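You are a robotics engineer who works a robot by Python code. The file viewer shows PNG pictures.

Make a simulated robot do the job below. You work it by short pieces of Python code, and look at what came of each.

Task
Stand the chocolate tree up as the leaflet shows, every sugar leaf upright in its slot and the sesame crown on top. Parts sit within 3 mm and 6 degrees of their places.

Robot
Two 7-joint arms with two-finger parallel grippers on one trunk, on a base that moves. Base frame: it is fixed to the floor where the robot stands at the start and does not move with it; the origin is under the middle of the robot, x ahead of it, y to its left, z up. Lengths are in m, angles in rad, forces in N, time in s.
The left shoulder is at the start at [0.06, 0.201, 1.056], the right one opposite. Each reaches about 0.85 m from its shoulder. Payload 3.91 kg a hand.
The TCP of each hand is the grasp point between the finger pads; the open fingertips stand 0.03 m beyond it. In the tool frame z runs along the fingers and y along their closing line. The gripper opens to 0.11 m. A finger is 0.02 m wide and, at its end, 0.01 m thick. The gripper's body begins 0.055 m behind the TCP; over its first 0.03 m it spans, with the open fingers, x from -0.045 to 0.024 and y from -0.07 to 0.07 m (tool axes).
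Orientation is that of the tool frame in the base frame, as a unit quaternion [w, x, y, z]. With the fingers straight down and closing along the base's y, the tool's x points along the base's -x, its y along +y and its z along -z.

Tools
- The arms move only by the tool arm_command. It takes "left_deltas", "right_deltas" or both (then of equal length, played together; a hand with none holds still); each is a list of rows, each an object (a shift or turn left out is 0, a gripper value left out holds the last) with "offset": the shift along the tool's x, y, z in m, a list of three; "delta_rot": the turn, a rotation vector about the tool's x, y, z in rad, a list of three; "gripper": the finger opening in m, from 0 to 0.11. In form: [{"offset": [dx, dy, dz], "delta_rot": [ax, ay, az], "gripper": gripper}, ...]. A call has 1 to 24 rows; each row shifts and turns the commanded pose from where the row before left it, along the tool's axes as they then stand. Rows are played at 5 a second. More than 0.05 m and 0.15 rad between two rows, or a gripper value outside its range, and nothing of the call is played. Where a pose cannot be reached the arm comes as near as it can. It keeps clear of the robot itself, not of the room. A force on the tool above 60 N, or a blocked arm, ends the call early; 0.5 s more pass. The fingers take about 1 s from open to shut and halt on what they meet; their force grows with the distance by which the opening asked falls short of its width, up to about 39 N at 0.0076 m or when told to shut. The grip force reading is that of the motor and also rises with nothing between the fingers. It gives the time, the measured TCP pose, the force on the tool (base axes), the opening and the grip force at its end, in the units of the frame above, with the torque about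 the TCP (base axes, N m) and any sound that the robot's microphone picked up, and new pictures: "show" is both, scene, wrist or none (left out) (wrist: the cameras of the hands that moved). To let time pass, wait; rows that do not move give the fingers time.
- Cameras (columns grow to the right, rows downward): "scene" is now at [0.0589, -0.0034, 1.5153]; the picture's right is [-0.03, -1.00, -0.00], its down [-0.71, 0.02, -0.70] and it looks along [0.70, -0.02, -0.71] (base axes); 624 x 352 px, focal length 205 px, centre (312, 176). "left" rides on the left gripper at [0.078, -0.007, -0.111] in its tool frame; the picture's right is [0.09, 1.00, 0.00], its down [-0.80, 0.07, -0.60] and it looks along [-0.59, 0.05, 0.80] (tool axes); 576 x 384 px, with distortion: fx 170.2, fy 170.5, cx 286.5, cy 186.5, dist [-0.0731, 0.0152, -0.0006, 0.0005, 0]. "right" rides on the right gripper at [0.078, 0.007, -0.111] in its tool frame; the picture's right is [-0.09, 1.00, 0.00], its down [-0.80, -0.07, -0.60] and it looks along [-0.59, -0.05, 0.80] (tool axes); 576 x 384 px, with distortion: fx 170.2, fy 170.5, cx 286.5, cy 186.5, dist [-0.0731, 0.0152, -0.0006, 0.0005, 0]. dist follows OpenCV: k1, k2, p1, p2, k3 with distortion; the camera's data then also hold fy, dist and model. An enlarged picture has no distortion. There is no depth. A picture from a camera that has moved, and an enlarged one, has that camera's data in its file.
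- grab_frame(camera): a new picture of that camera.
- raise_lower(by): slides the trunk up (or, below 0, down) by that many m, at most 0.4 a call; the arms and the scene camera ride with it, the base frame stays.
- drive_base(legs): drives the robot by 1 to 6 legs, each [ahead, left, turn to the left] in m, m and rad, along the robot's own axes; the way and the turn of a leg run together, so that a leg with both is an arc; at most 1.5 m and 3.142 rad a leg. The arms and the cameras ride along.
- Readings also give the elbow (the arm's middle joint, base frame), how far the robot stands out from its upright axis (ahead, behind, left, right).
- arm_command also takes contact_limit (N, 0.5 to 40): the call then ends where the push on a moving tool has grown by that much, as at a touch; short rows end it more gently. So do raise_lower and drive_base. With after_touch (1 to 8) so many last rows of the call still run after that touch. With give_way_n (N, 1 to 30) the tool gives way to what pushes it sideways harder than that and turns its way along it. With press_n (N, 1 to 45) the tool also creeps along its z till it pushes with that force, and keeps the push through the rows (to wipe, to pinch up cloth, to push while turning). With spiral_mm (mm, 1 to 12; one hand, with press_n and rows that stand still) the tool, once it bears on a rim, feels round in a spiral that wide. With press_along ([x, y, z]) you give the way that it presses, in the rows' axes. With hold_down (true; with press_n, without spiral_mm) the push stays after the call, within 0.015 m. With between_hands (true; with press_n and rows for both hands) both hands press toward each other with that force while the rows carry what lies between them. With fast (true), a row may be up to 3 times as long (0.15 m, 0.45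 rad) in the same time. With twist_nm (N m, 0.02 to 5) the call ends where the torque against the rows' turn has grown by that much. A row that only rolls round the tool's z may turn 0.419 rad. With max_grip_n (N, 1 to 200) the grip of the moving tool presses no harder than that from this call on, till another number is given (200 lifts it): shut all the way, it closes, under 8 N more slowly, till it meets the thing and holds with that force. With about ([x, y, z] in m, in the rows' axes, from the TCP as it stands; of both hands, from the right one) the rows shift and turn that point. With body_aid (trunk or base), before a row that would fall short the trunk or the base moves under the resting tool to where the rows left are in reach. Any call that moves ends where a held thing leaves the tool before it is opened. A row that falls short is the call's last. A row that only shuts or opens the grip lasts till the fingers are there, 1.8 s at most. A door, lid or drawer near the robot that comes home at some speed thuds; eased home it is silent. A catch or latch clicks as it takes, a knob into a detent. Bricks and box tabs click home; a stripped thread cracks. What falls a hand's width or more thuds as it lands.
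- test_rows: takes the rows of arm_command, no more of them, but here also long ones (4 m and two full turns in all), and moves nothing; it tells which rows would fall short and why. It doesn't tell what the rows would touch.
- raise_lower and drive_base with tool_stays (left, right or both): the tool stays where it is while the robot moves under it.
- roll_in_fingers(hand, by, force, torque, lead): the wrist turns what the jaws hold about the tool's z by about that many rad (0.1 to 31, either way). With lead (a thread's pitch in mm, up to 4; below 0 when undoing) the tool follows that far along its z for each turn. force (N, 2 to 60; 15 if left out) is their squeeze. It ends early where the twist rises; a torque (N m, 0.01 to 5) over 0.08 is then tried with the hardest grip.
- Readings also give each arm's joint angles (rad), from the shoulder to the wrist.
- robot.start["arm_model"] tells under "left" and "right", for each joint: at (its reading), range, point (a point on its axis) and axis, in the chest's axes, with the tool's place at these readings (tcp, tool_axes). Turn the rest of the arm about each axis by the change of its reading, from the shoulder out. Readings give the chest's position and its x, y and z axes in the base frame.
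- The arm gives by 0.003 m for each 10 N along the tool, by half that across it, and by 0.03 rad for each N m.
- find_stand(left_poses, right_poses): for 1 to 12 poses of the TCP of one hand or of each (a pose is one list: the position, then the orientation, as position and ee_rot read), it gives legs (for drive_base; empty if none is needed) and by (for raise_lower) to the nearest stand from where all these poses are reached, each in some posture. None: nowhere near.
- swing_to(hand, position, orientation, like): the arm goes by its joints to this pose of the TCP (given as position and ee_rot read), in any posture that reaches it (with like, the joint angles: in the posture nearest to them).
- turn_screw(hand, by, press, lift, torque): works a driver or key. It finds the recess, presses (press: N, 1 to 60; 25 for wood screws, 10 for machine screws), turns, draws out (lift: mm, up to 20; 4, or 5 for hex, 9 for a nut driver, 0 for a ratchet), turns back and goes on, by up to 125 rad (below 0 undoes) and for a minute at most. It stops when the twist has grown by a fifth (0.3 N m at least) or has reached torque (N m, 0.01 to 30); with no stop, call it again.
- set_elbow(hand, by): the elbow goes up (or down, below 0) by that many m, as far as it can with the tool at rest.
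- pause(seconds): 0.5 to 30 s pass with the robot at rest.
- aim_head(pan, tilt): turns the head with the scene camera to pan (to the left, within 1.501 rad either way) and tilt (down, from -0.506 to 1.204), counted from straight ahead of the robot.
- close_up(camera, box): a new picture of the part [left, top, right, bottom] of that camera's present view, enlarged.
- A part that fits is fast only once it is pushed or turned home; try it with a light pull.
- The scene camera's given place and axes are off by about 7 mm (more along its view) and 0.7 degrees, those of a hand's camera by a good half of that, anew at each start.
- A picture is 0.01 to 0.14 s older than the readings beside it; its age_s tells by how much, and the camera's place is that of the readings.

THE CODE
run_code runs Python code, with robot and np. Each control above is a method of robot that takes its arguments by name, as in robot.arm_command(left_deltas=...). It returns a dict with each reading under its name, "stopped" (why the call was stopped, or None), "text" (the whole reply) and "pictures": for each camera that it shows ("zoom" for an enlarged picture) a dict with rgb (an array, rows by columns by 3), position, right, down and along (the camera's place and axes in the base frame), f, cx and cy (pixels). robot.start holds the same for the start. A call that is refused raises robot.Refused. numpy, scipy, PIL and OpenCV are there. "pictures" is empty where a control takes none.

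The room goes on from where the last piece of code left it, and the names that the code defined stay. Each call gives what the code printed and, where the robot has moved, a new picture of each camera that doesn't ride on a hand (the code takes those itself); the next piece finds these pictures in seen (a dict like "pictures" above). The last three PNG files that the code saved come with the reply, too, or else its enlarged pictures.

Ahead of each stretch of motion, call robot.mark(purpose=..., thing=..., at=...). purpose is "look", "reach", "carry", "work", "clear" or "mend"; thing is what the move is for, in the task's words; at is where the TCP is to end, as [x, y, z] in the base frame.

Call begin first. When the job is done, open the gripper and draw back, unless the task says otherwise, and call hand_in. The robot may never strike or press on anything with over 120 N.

Request:
begin()

```text
The code runs in /workdir/runs/start0.
time_s: 0.0
left_position: [0.4453, -0.0111, 1.0939]
left_ee_rot: [-0.001, 0.0, 1.0, 0.0]
left_ft_force: [0.2, 0.1, 0.4]
left_moment: [0.03, -0.04, 0.04]
left_grip_width: 0.1101
left_grasp_force: 0.1
left_joint angles: [-0.693, 0.597, -0.093, 1.381, -0.237, 1.377, 0.681]
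left_elbow: [0.2055, 0.1822, 1.3616]
right_position: [0.3146, -0.3162, 1.0666]
right_ee_rot: [-0.001, 0.0, 1.0, 0.001]
right_ft_force: [-0.8, 0.5, -0.6]
right_moment: [0.03, 0.03, 0.06]
right_grip_width: 0.1097
right_grasp_force: 0.1
right_joint angles: [-0.209, -0.131, -0.304, 2.002, -0.408, 1.257, 0.033]
right_elbow: [0.0185, -0.3274, 1.3696]
trunk travel left (down, up): [-0.5, 0.09]
robot x, y, heading: [0.0019, -0.0008, 0.002]
stands out: [0.498, 0.287, 0.298, 0.39]
chest position: [0.0018, -0.0017, 1.0565]
chest axes: [[1.0, 0.0, -0.0013], [0.0, 1.0, 0.0008], [0.0013, -0.0008, 1.0]]
head pan, tilt: [-0.024, 0.789]
at 0 s; pictures: scene
```

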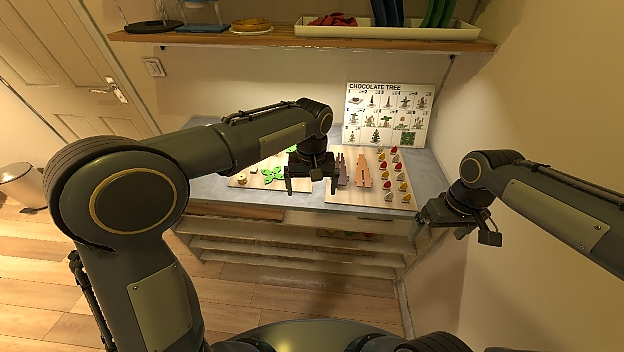

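```python
from PIL import Image
import json
def sv(p,name):
    Image.fromarray(p['rgb']).save(name)
print({k:v for k,v in robot.start.items() if k not in('pictures','text')})
r=robot.close_up(camera='scene',box=[335,75,445,155]); sv(r['pictures']['zoom'],'a.png'); print(r['text']); print(r['pictures']['zoom']['rgb'].shape)
r=robot.close_up(camera='scene',box=[320,135,430,215]); sv(r['pictures']['zoom'],'b.png')
r=robot.close_up(camera='scene',box=[220,130,330,210]); sv(r['pictures']['zoom'],'c.png')
```

```text
{'stopped': None, 'time_s': 0.0, 'left_position': [0.4453, -0.0111, 1.0939], 'left_ee_rot': [-0.001, 0.0, 1.0, 0.0], 'left_ft_force': [0.2, 0.1, 0.4], 'left_moment': [0.03, -0.04, 0.04], 'left_grip_width': 0.1101, 'left_grasp_force': 0.1, 'left_joint angles': [-0.693, 0.597, -0.093, 1.381, -0.237, 1.377, 0.681], 'left_elbow': [0.2055, 0.1822, 1.3616], 'right_position': [0.3146, -0.3162, 1.0666], 'right_ee_rot': [-0.001, 0.0, 1.0, 0.001], 'right_ft_force': [-0.8, 0.5, -0.6], 'right_moment': [0.03, 0.03, 0.06], 'right_grip_width': 0.1097, 'right_grasp_force': 0.1, 'right_joint angles': [-0.209, -0.131, -0.304, 2.002, -0.408, 1.257, 0.033], 'right_elbow': [0.0185, -0.3274, 1.3696], 'trunk travel left (down, up)': [-0.5, 0.09], 'robot x, y, heading': [0.0019, -0.0008, 0.002], 'stands out': [0.498, 0.287, 0.298, 0.39], 'chest position': [0.0018, -0.0017, 1.0565], 'chest axes': [[1.0, 0.0, -0.0013], [0.0, 1.0, 0.0008], [0.0013, -0.0008, 1.0]], 'head pan, tilt': [-0.024, 0.789], 'arm_model': {'left': {'at': [-0.69272, 0.59725, -0.09285, 1.38021, -0.23719, 1.37619, 0.6812], 'range': [[-2.25147, 2.25147], [-1.46608, 2.05949], [-2.56563, 2.56563], [0.03491, 2.6529], [-2.86234, 2.86234], [-2.00713, 2.00713], [-3.00197, 3.00197]], 'point': [[0.0588, 0.1469, -0.151], [0.0586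, 0.2022, 0.0001], [0.1024, 0.1968, 0.0915], [0.2045, 0.1843, 0.3045], [0.2806, 0.1226, 0.2854], [0.4424, -0.0086, 0.2448], [0.4425, -0.0086, 0.1748]], 'axis': [[-0.0012, 0.3436, 0.9391], [0.6391, 0.7226, -0.2636], [-0.4316, 0.0532, -0.9005], [0.5772, 0.7834, -0.2304], [-0.7625, 0.6181, 0.1915], [0.6298, 0.7768, 0.0004], [-0.0017, 0.0009, 1.0]], 'slides': [False, False, False, False, False, False, False], 'tcp': [0.4427, -0.0088, 0.0398], 'tool_axes': [[-1.0, 0.0001, -0.0017], [0.0001, 1.0, -0.0009], [0.0017, -0.0009, -1.0]]}, 'right': {'at': [-0.20996, -0.13125, -0.30404, 2.00137, -0.40841, 1.25751, 0.03368], 'range': [[-2.25147, 2.25147], [-1.46608, 2.05949], [-2.56563, 2.56563], [0.03491, 2.6529], [-2.86234, 2.86234], [-2.00713, 2.00713], [-3.00197, 3.00197]], 'point': [[0.0588, -0.1455, -0.1508], [0.0586, -0.2006, 0.0005], [0.0455, -0.2376, 0.094], [0.0149, -0.3239, 0.3121], [0.1099, -0.3207, 0.2815], [0.3117, -0.314, 0.2164], [0.3118, -0.314, 0.1464]], 'axis': [[0.0012, 0.3422, -0.9397], [-0.2089, 0.919, 0.3344], [-0.1292, -0.3649, 0.9221], [0.0909, 0.9216, 0.3774], [0.9513, 0.0318, -0.3068], [-0.0336, 0.9994, -0.0007], [0.0015, -0.0007, -1.0]], 'slides': [False, False, False, False, False, False, False], 'tcp': [0.312, -0.3141, 0.0114], 'tool_axes': [[-1.0, 0.0001, -0.0015], [0.0001, 1.0, -0.0007], [0.0015, -0.0007, -1.0]]}}}
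4.40 times; it has an f, cx and cy of its own
(352, 624, 3)
at 0 s; pictures: a.png, b.png, c.png
```

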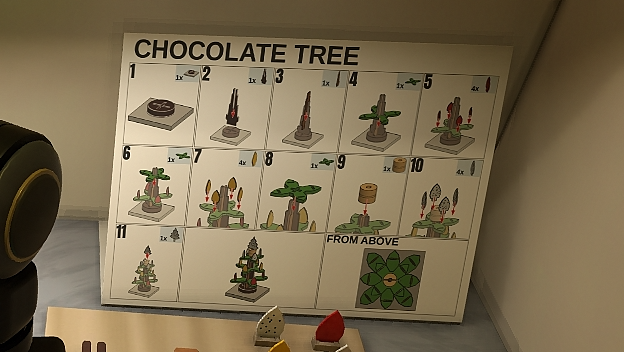

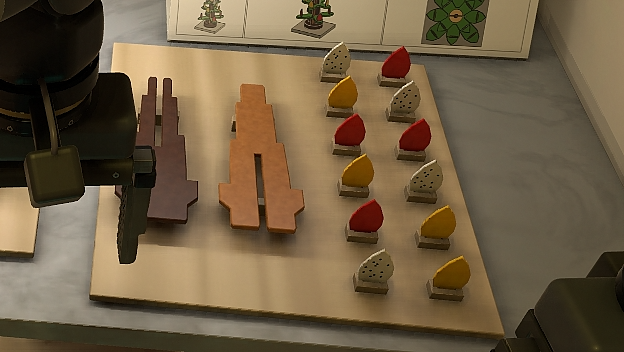

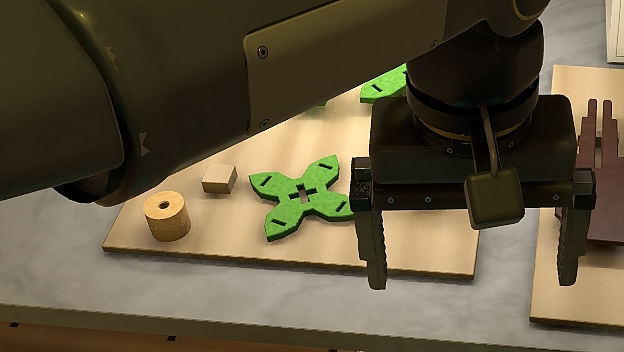

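```python
import cv2
def zoom(cam,box,name=None,up=1):
    r=robot.close_up(camera=cam,box=[int(b) for b in box]); p=r['pictures']['zoom']
    if name:
        im=p['rgb']
        if up!=1: im=cv2.resize(im,None,fx=up,fy=up,interpolation=cv2.INTER_CUBIC)
        Image.fromarray(im).save(name)
    return p
p=zoom('scene',[343,86,433,120],'a.png',2.5)
p=zoom('scene',[338,112,428,150],'b.png',2.5)
l=robot.grab_frame(camera='left')['pictures']['left']; rr=robot.grab_frame(camera='right')['pictures']['right']
Image.fromarray(np.hstack([l['rgb'],rr['rgb']])).save('c.png')
print({k:v for k,v in l.items() if k!='rgb'})
```

```text
{'position': array([ 0.366 , -0.0173,  1.2054]), 'right': array([-8.760e-02,  9.961e-01,  2.000e-04]), 'down': array([0.8014, 0.0704, 0.5941]), 'along': array([ 0.5917,  0.0522, -0.8044]), 'f': 170.2, 'cx': 286.5, 'cy': 186.5, 'fy': 170.5, 'dist': array([-0.0731,  0.0152, -0.0006,  0.0005,  0.    ]), 'model': 'radial', 'age_s': 0.093}
at 0 s; pictures: a.png, b.png, c.png
```

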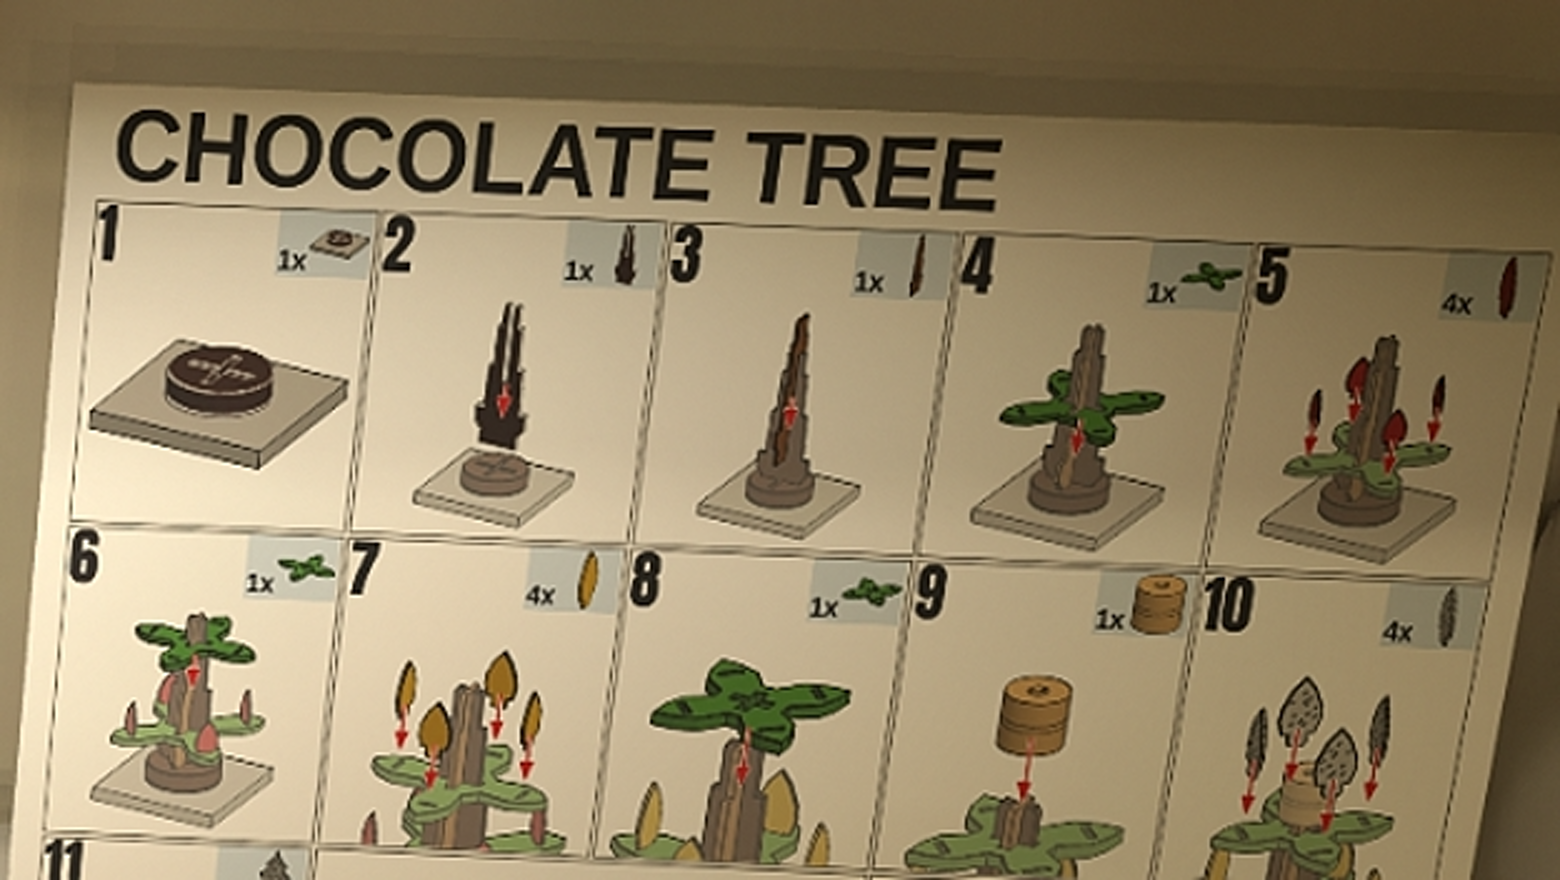

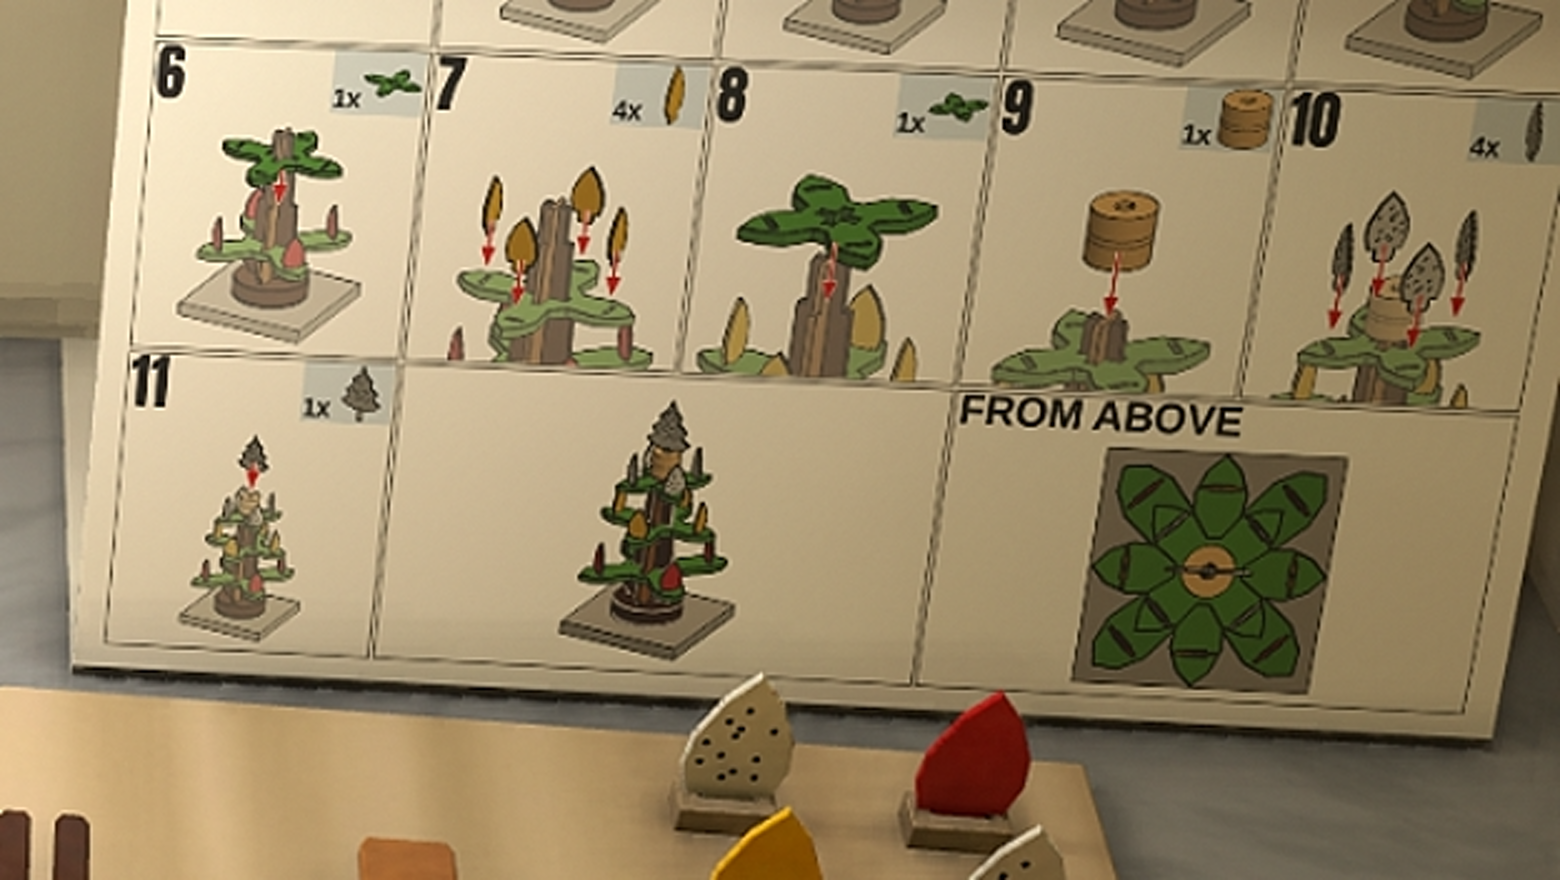

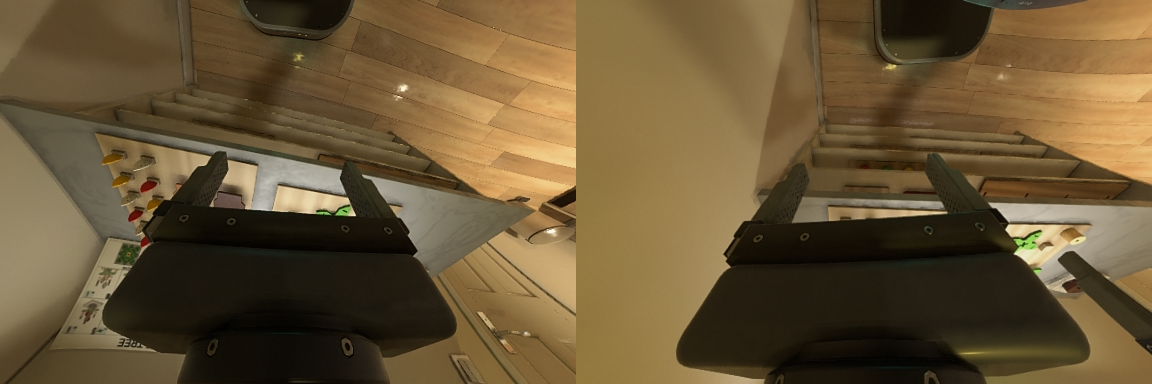

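```python
p=zoom('right',[420,200,540,310],'a.png',2)
p=zoom('left',[80,120,290,260],'b.png',2)
p=zoom('scene',[180,100,460,240],'c.png',2)
print({k:v for k,v in p.items() if k!='rgb'})
```

```text
{'position': array([ 0.0589, -0.0034,  1.5153]), 'right': array([-2.510e-02, -9.997e-01, -8.000e-04]), 'down': array([-0.7102,  0.0184, -0.7038]), 'along': array([ 0.7036, -0.0172, -0.7104]), 'f': 456.4, 'cx': 294.2, 'cy': 189.4, 'age_s': 0.101}
at 0 s; pictures: a.png, b.png, c.png
```

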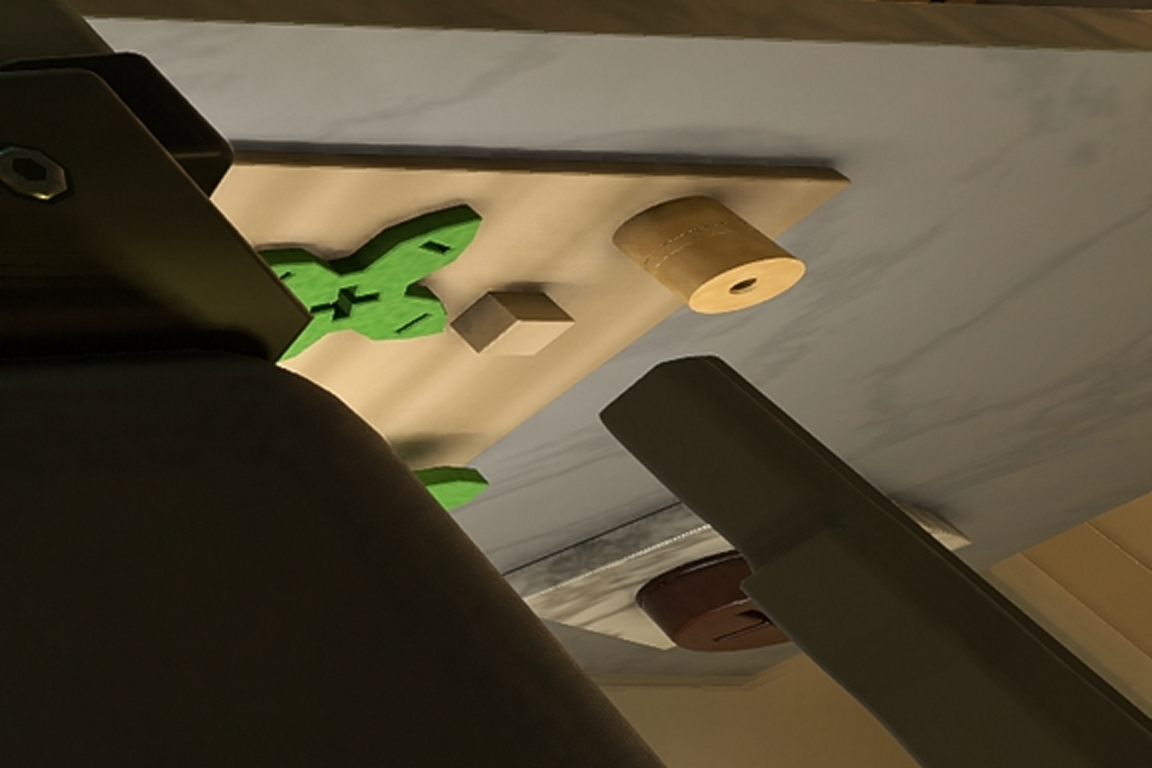

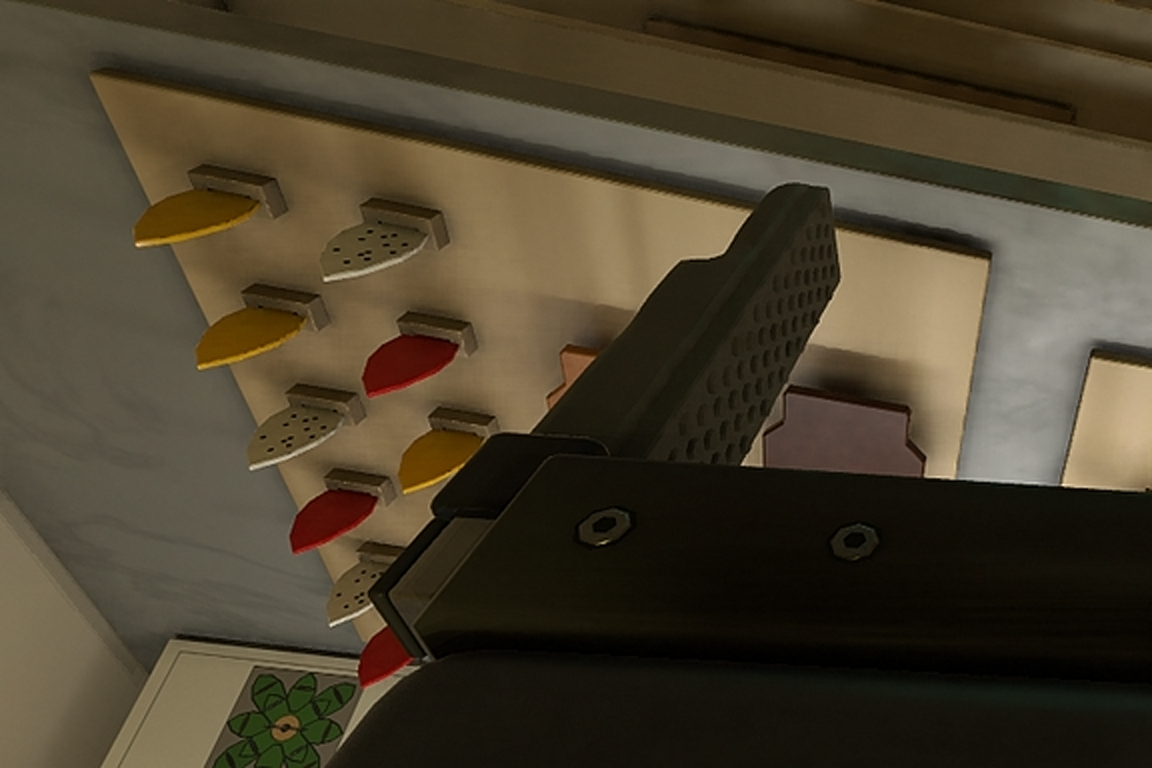

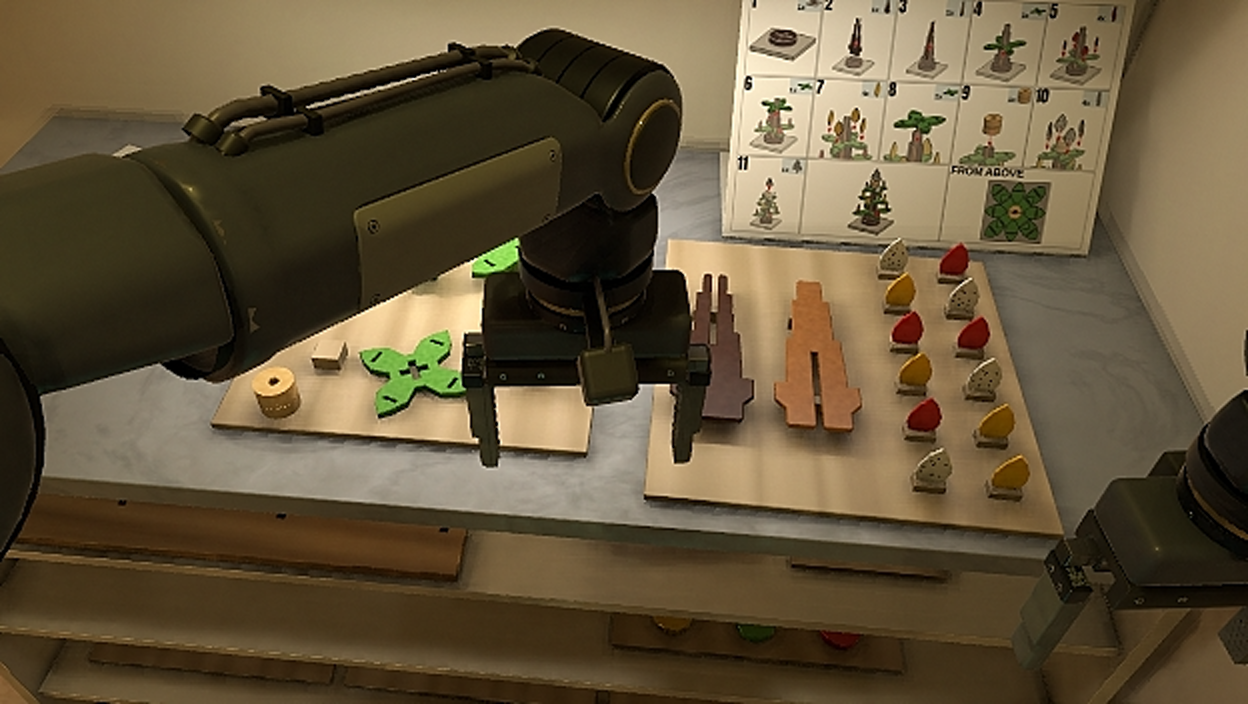

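```python
def ray(p,u,v):
    if 'dist' in p and p.get('dist') is not None and np.any(p['dist']):
        K=np.array([[p['f'],0,p['cx']],[0,p.get('fy',p['f']),p['cy']],[0,0,1]])
        x,y=cv2.undistortPoints(np.array([[[u,v]]],float),K,np.array(p['dist']))[0,0]
    else:
        x=(u-p['cx'])/p['f']; y=(v-p['cy'])/p.get('fy',p['f'])
    d=np.array(p['along'])+x*np.array(p['right'])+y*np.array(p['down'])
    return np.array(p['position']),d/np.linalg.norm(d)
def tri(*rays):
    A=np.zeros((3,3));b=np.zeros(3)
    for o,d in rays:
        M=np.eye(3)-np.outer(d,d);A+=M;b+=M@o
    X=np.linalg.solve(A,b)
    return X.round(4),[round(float(np.linalg.norm(np.cross(X-o,d))),4) for o,d in rays]
def onz(p,u,v,z):
    o,d=ray(p,u,v); return o+d*(z-o[2])/d[2]
def proj(p,X):
    d=np.array(X)-p['position']; z=d@p['along']
    return np.array([p['cx']+p['f']*(d@p['right'])/z,p['cy']+p.get('fy',p['f'])*(d@p['down'])/z])
pr=zoom('right',[420,200,540,310]);pl=zoom('left',[80,120,290,260]);ps=zoom('scene',[180,100,460,240])
R2=lambda p,u,v:ray(p,u/2-.25,v/2-.25)
print(tri(R2(ps,1062,533),R2(pl,90,73)))
print(tri(R2(ps,644,495),R2(pl,991,254)))
print(tri(R2(ps,211,424),R2(pr,850,180)))
print('cap',tri(R2(ps,274,380),R2(pr,743,286)))
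print('leaf tip',tri(R2(ps,1025,455),R2(pl,136,245)))
print('dark corner',tri(R2(ps,741,418),R2(pl,790,388)))
print('star c',tri(R2(ps,414,369),R2(pr,345,302)))
print('disc',onz(pr,750/2,625/2,0.86))
for u,v in [(55,115),(0,478),(1060,542),(724,238),(1088,254),(668,240),(985,263)]: print(u,v,onz(ps,u/2,v/2,0.83))
```

```text
(array([ 0.5107, -0.4242,  0.8607]), [0.001, 0.001])
(array([ 0.5691, -0.0669,  0.8492]), [0.0008, 0.0008])
(array([0.6577, 0.3422, 0.8691]), [0.0071, 0.0071])
cap (array([0.6803, 0.2789, 0.903 ]), [0.0061, 0.0061])
leaf tip (array([ 0.5606, -0.3942,  0.9071]), [0.0011, 0.0011])
dark corner (array([ 0.6327, -0.1603,  0.8814]), [0.0005, 0.0005])
star c (array([0.7138, 0.1529, 0.881 ]), [0.0058, 0.0058])
disc [1.19562093 0.67695577 0.86      ]
55 115 [1.30834371 0.75648545 0.83      ]
0 478 [0.61890562 0.54494417 0.83      ]
1060 542 [ 0.52059195 -0.43785865  0.83      ]
724 238 [ 0.98038674 -0.19528346  0.83      ]
1088 254 [ 0.93637145 -0.63547562  0.83      ]
668 240 [ 0.97808849 -0.1251129   0.83      ]
985 263 [ 0.92210247 -0.50391609  0.83      ]
at 0 s; pictures: 012_zoom.png, 013_zoom.png, 014_zoom.png
```

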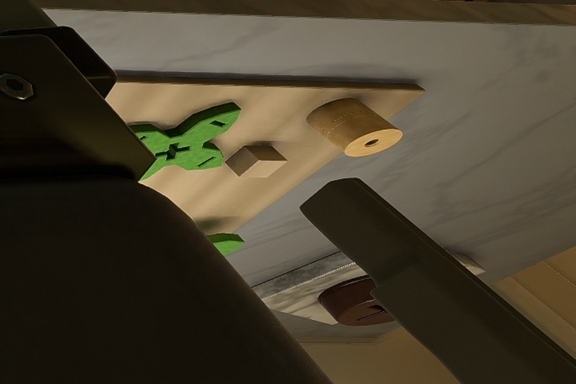

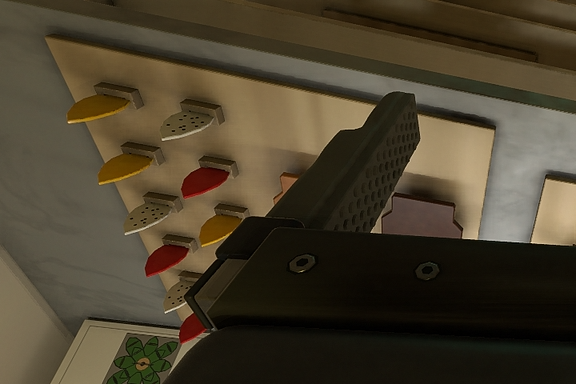

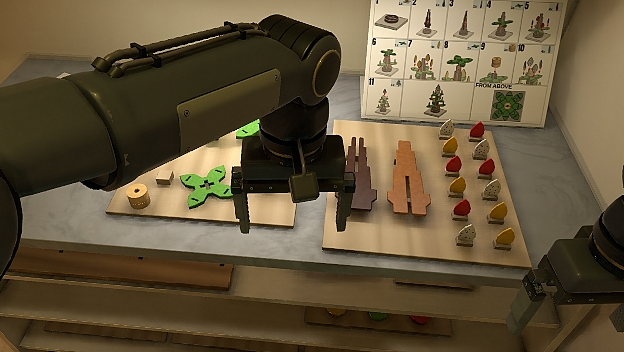

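```python
from scipy.spatial.transform import Rotation as Rot, Slerp
S=dict(robot.start)
def upd(r):
    for k,v in r.items():
        if k not in('pictures','text'): S[k]=v
    return r
def q2R(q): return Rot.from_quat([q[1],q[2],q[3],q[0]]).as_matrix()
def R2q(R):
    q=Rot.from_matrix(R).as_quat(); return [float(q[3]),float(q[0]),float(q[1]),float(q[2])]
def pose(h): return np.array(S[h+'_position'],float),q2R(S[h+'_ee_rot'])
def rows_from(p0,R0,poses,grips=None):
    rows=[];p=p0;R=R0
    for i,(p1,R1) in enumerate(poses):
        row={'offset':[float(x) for x in R.T@(p1-p)],'delta_rot':[float(x) for x in Rot.from_matrix(R.T@R1).as_rotvec()]}
        if grips is not None and grips[i] is not None: row['gripper']=float(grips[i])
        rows.append(row);p=p1;R=R1
    return rows
def path(p0,R0,wps,v=0.04,w=0.12,ease=True,nmin=1):
    P=[np.array(p0,float)]+[np.array(a,float) for a,b in wps];Rs=[R0]+[b for a,b in wps]
    c=[0]
    for i in range(len(wps)):
        c.append(c[-1]+max(np.linalg.norm(P[i+1]-P[i])/v,Rot.from_matrix(Rs[i].T@Rs[i+1]).magnitude()/w,1e-6))
    T=c[-1]
    n=max(nmin,int(np.ceil(T+(1.2 if ease and T>1.5 else 0))))
    sp=np.ones(n)
    if ease and n>=3: sp[0]=.45;sp[-1]=.35
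    s=np.cumsum(sp)/sp.sum()*T
    sl=Slerp(c,Rot.from_matrix(np.array(Rs)))
    out=[]
    for t in s:
        t=min(t,T); out.append((np.array([np.interp(t,c,[q[k] for q in P]) for k in range(3)]),sl(t).as_matrix()))
    return out
def brief(h=None):
    for hh in ([h] if h else ['left','right']):
        print(hh,'p',S[hh+'_position'],'q',S[hh+'_ee_rot'],'F',S[hh+'_ft_force'],'M',S[hh+'_moment'],'w',S[hh+'_grip_width'],'g',S[hh+'_grasp_force'],'J',S[hh+'_joint angles'],'el',S[hh+'_elbow'])
    print('t',S['time_s'],'stopped',S['stopped'],'base',S['robot x, y, heading'],'chest',S['chest position'])
def move(h,wps,grip=None,v=0.04,w=0.12,ease=True,nmin=1,quiet=False,**kw):
    p0,R0=pose(h); ps_=path(p0,R0,wps,v,w,ease,nmin)
    g=[None]*len(ps_); g[0]=grip
    rows=rows_from(p0,R0,ps_,g)
    for i in range(0,len(rows),24):
        r=upd(robot.arm_command(**{h+'_deltas':rows[i:i+24]},**kw))
        if r['stopped']: break
    if not quiet:
        brief(h); e=pose(h); print(' err mm',((e[0]-wps[-1][0])*1000).round(1),'deg',np.degrees(Rot.from_matrix(e[1]@wps[-1][1].T).as_rotvec()).round(2))
    return r
Rz=lambda a:Rot.from_euler('z',a,degrees=True).as_matrix()
Ry=lambda a:Rot.from_euler('y',a,degrees=True).as_matrix()
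Rx=lambda a:Rot.from_euler('x',a,degrees=True).as_matrix()
RD=np.diag([-1.,1,-1])
robot.mark(purpose='look',thing='base and parts of the chocolate tree',at=[0.40,0.46,1.12])
r=move('left',[(np.array([0.40,0.46,1.12]),RD)])
print(r['text'])
ps=zoom('scene',[170,90,450,230],'a.png',2)
```

```text
left p [0.4003, 0.4615, 1.1206] q [-0.001, 0.0, 1.0, 0.0] F [-0.3, 0.8, 0.9] M [0.0, 0.0, -0.01] w 0.1101 g 0.1 J [0.059, 0.19, -0.447, 1.361, -0.227, 1.442, -0.482] el [0.125, 0.32, 1.3665]
t 3.8 stopped None base [0.0019, -0.0008, 0.002] chest [0.0016, 0.0003, 1.0555]
 err mm [0.3 1.5 0.6] deg [0.   0.11 0.  ]
time_s: 3.8
left_position: [0.4003, 0.4615, 1.1206]
left_ee_rot: [-0.001, 0.0, 1.0, 0.0]
left_ft_force: [-0.3, 0.8, 0.9]
left_moment: [0.0, 0.0, -0.01]
left_grip_width: 0.1101
left_grasp_force: 0.1
left_joint angles: [0.059, 0.19, -0.447, 1.361, -0.227, 1.442, -0.482]
left_elbow: [0.125, 0.32, 1.3665]
right_position: [0.3138, -0.3144, 1.0665]
right_ee_rot: [-0.001, 0.0, 1.0, 0.0]
right_ft_force: [1.4, -0.1, -0.5]
right_moment: [-0.01, 0.02, -0.01]
right_grip_width: 0.1097
right_grasp_force: 0.0
right_joint angles: [-0.209, -0.129, -0.304, 2.0, -0.407, 1.258, 0.033]
right_elbow: [0.0185, -0.3274, 1.3696]
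left joints allow a turn about the tool's z of: [2.618, -4.363]
trunk travel left (down, up): [-0.5, 0.09]
robot x, y, heading: [0.0019, -0.0008, 0.002]
stands out: [0.45, 0.287, 0.532, 0.389]
chest position: [0.0016, 0.0003, 1.0555]
chest axes: [[1.0, 0.0, -0.001], [0.0, 1.0, -0.0002], [0.001, 0.0002, 1.0]]
head pan, tilt: [-0.024, 0.789]
at 4 s; pictures: scene, a.png
```

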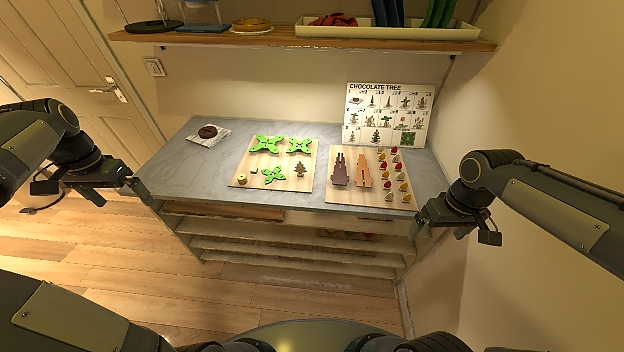

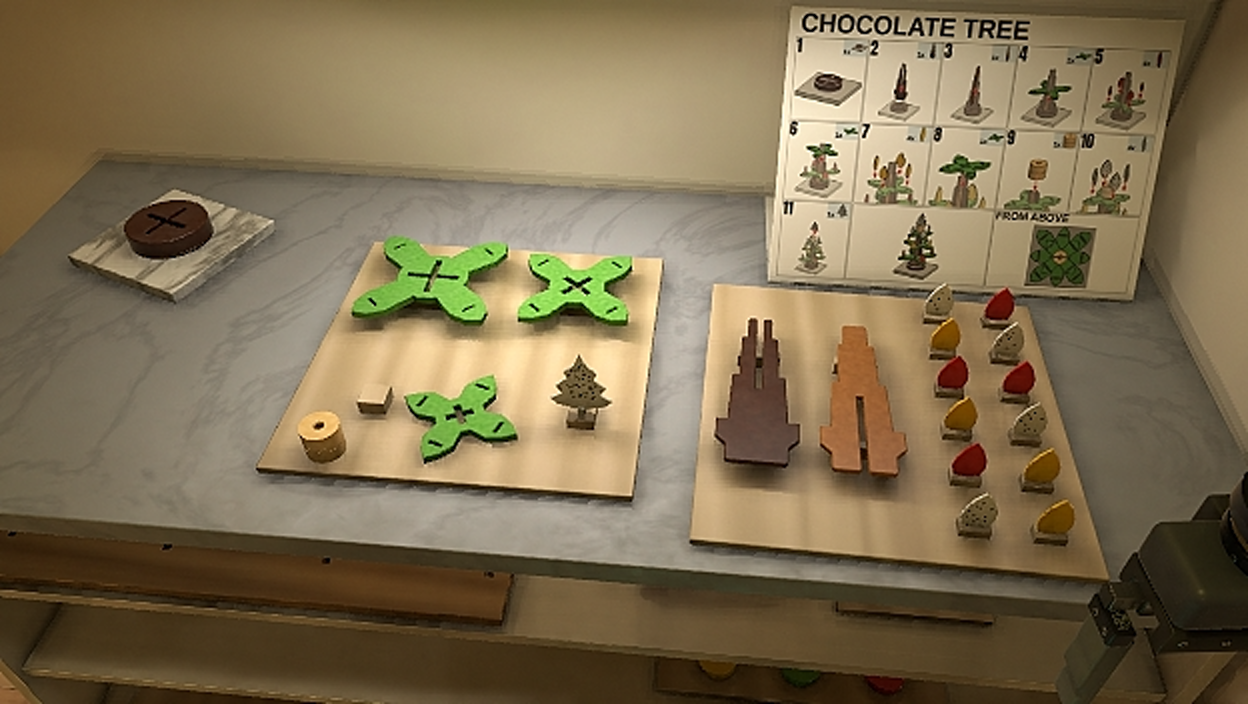

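```python
def ortho(p,x0,x1,y0,y1,z,res=0.0005):
    xs=np.arange(x1,x0,-res);ys=np.arange(y1,y0,-res)
    X,Y=np.meshgrid(xs,ys,indexing='ij');D=np.stack([X,Y,np.full_like(X,z)],-1)-p['position']
    zz=D@p['along'];u=p['cx']+p['f']*(D@p['right'])/zz;v=p['cy']+p.get('fy',p['f'])*(D@p['down'])/zz
    return cv2.remap(p['rgb'],u.astype(np.float32),v.astype(np.float32),cv2.INTER_CUBIC)
def grid(im,x1,y1,res,step=0.05):
    im=im.copy();H,W=im.shape[:2]
    for x in np.arange(np.floor(x1/step)*step,x1-H*res,-step):
        r_=int(round((x1-x)/res));cv2.line(im,(0,r_),(W,r_),(0,120,255),1);cv2.putText(im,'%.2f'%x,(2,r_-2),0,0.4,(255,255,255),1)
    for y in np.arange(np.floor(y1/step)*step,y1-W*res,-step):
        c=int(round((y1-y)/res));cv2.line(im,(c,0),(c,H),(0,120,255),1);cv2.putText(im,'%.2f'%y,(c+2,12),0,0.4,(255,255,255),1)
    return im
Image.fromarray(grid(ortho(ps,0.45,1.35,-0.7,0.85,0.855,0.001),1.35,0.85,0.001,0.1)).save('a.png')
pb=zoom('scene',[170,110,250,160],'b.png',2)
pc=zoom('scene',[225,128,325,196],'c.png',2)
P0={'ps':ps,'pb':pb,'pc':pc}
```

```text
at 4 s; pictures: a.png, b.png, c.png
```

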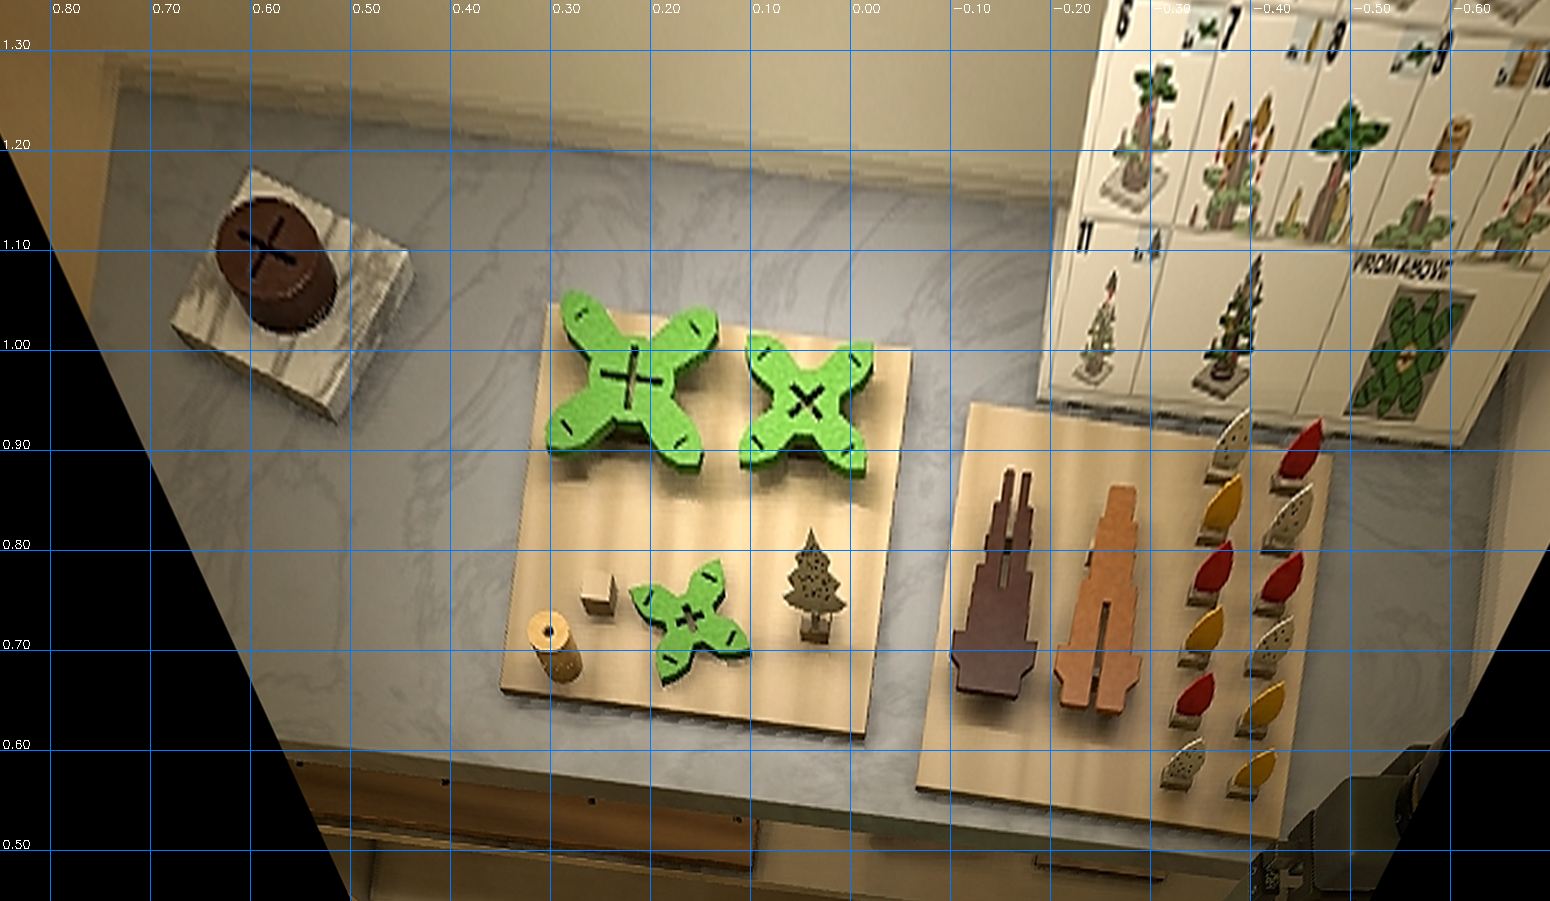

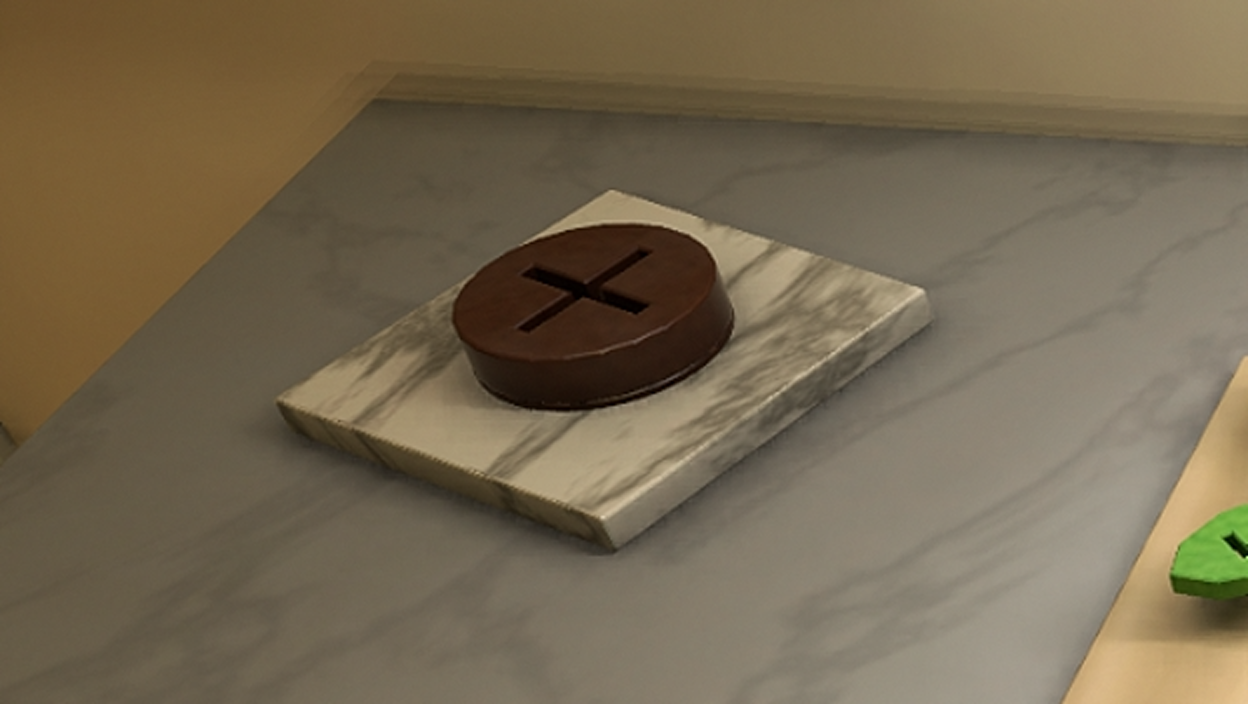

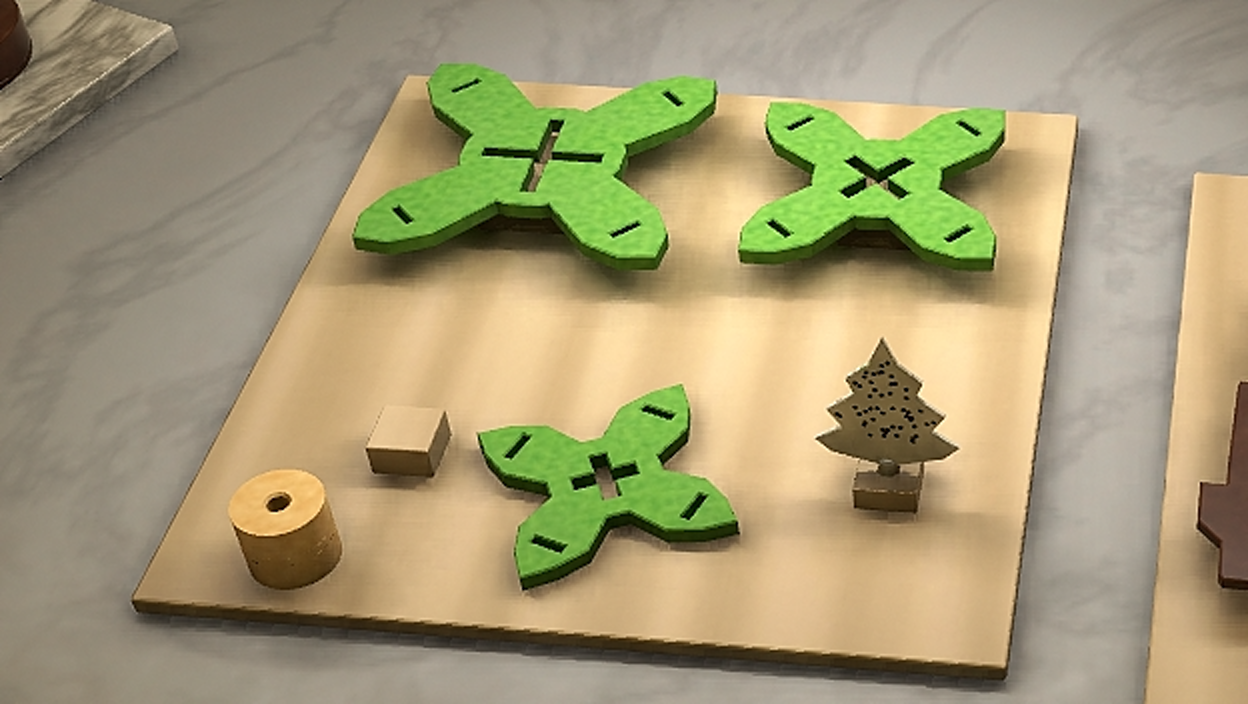

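```python
pa=zoom('scene',[90,0,250,90],'a.png',2)
pd=zoom('scene',[390,0,550,90],'b.png',2)
l=robot.grab_frame(camera='left')['pictures']['left']; rr=robot.grab_frame(camera='right')['pictures']['right']
Image.fromarray(cv2.resize(np.hstack([l['rgb'],rr['rgb']]),None,fx=1.5,fy=1.5)).save('c.png')
P0.update(pa=pa,pd=pd,l=l,rr=rr)
```

```text
at 4 s; pictures: a.png, b.png, c.png
```

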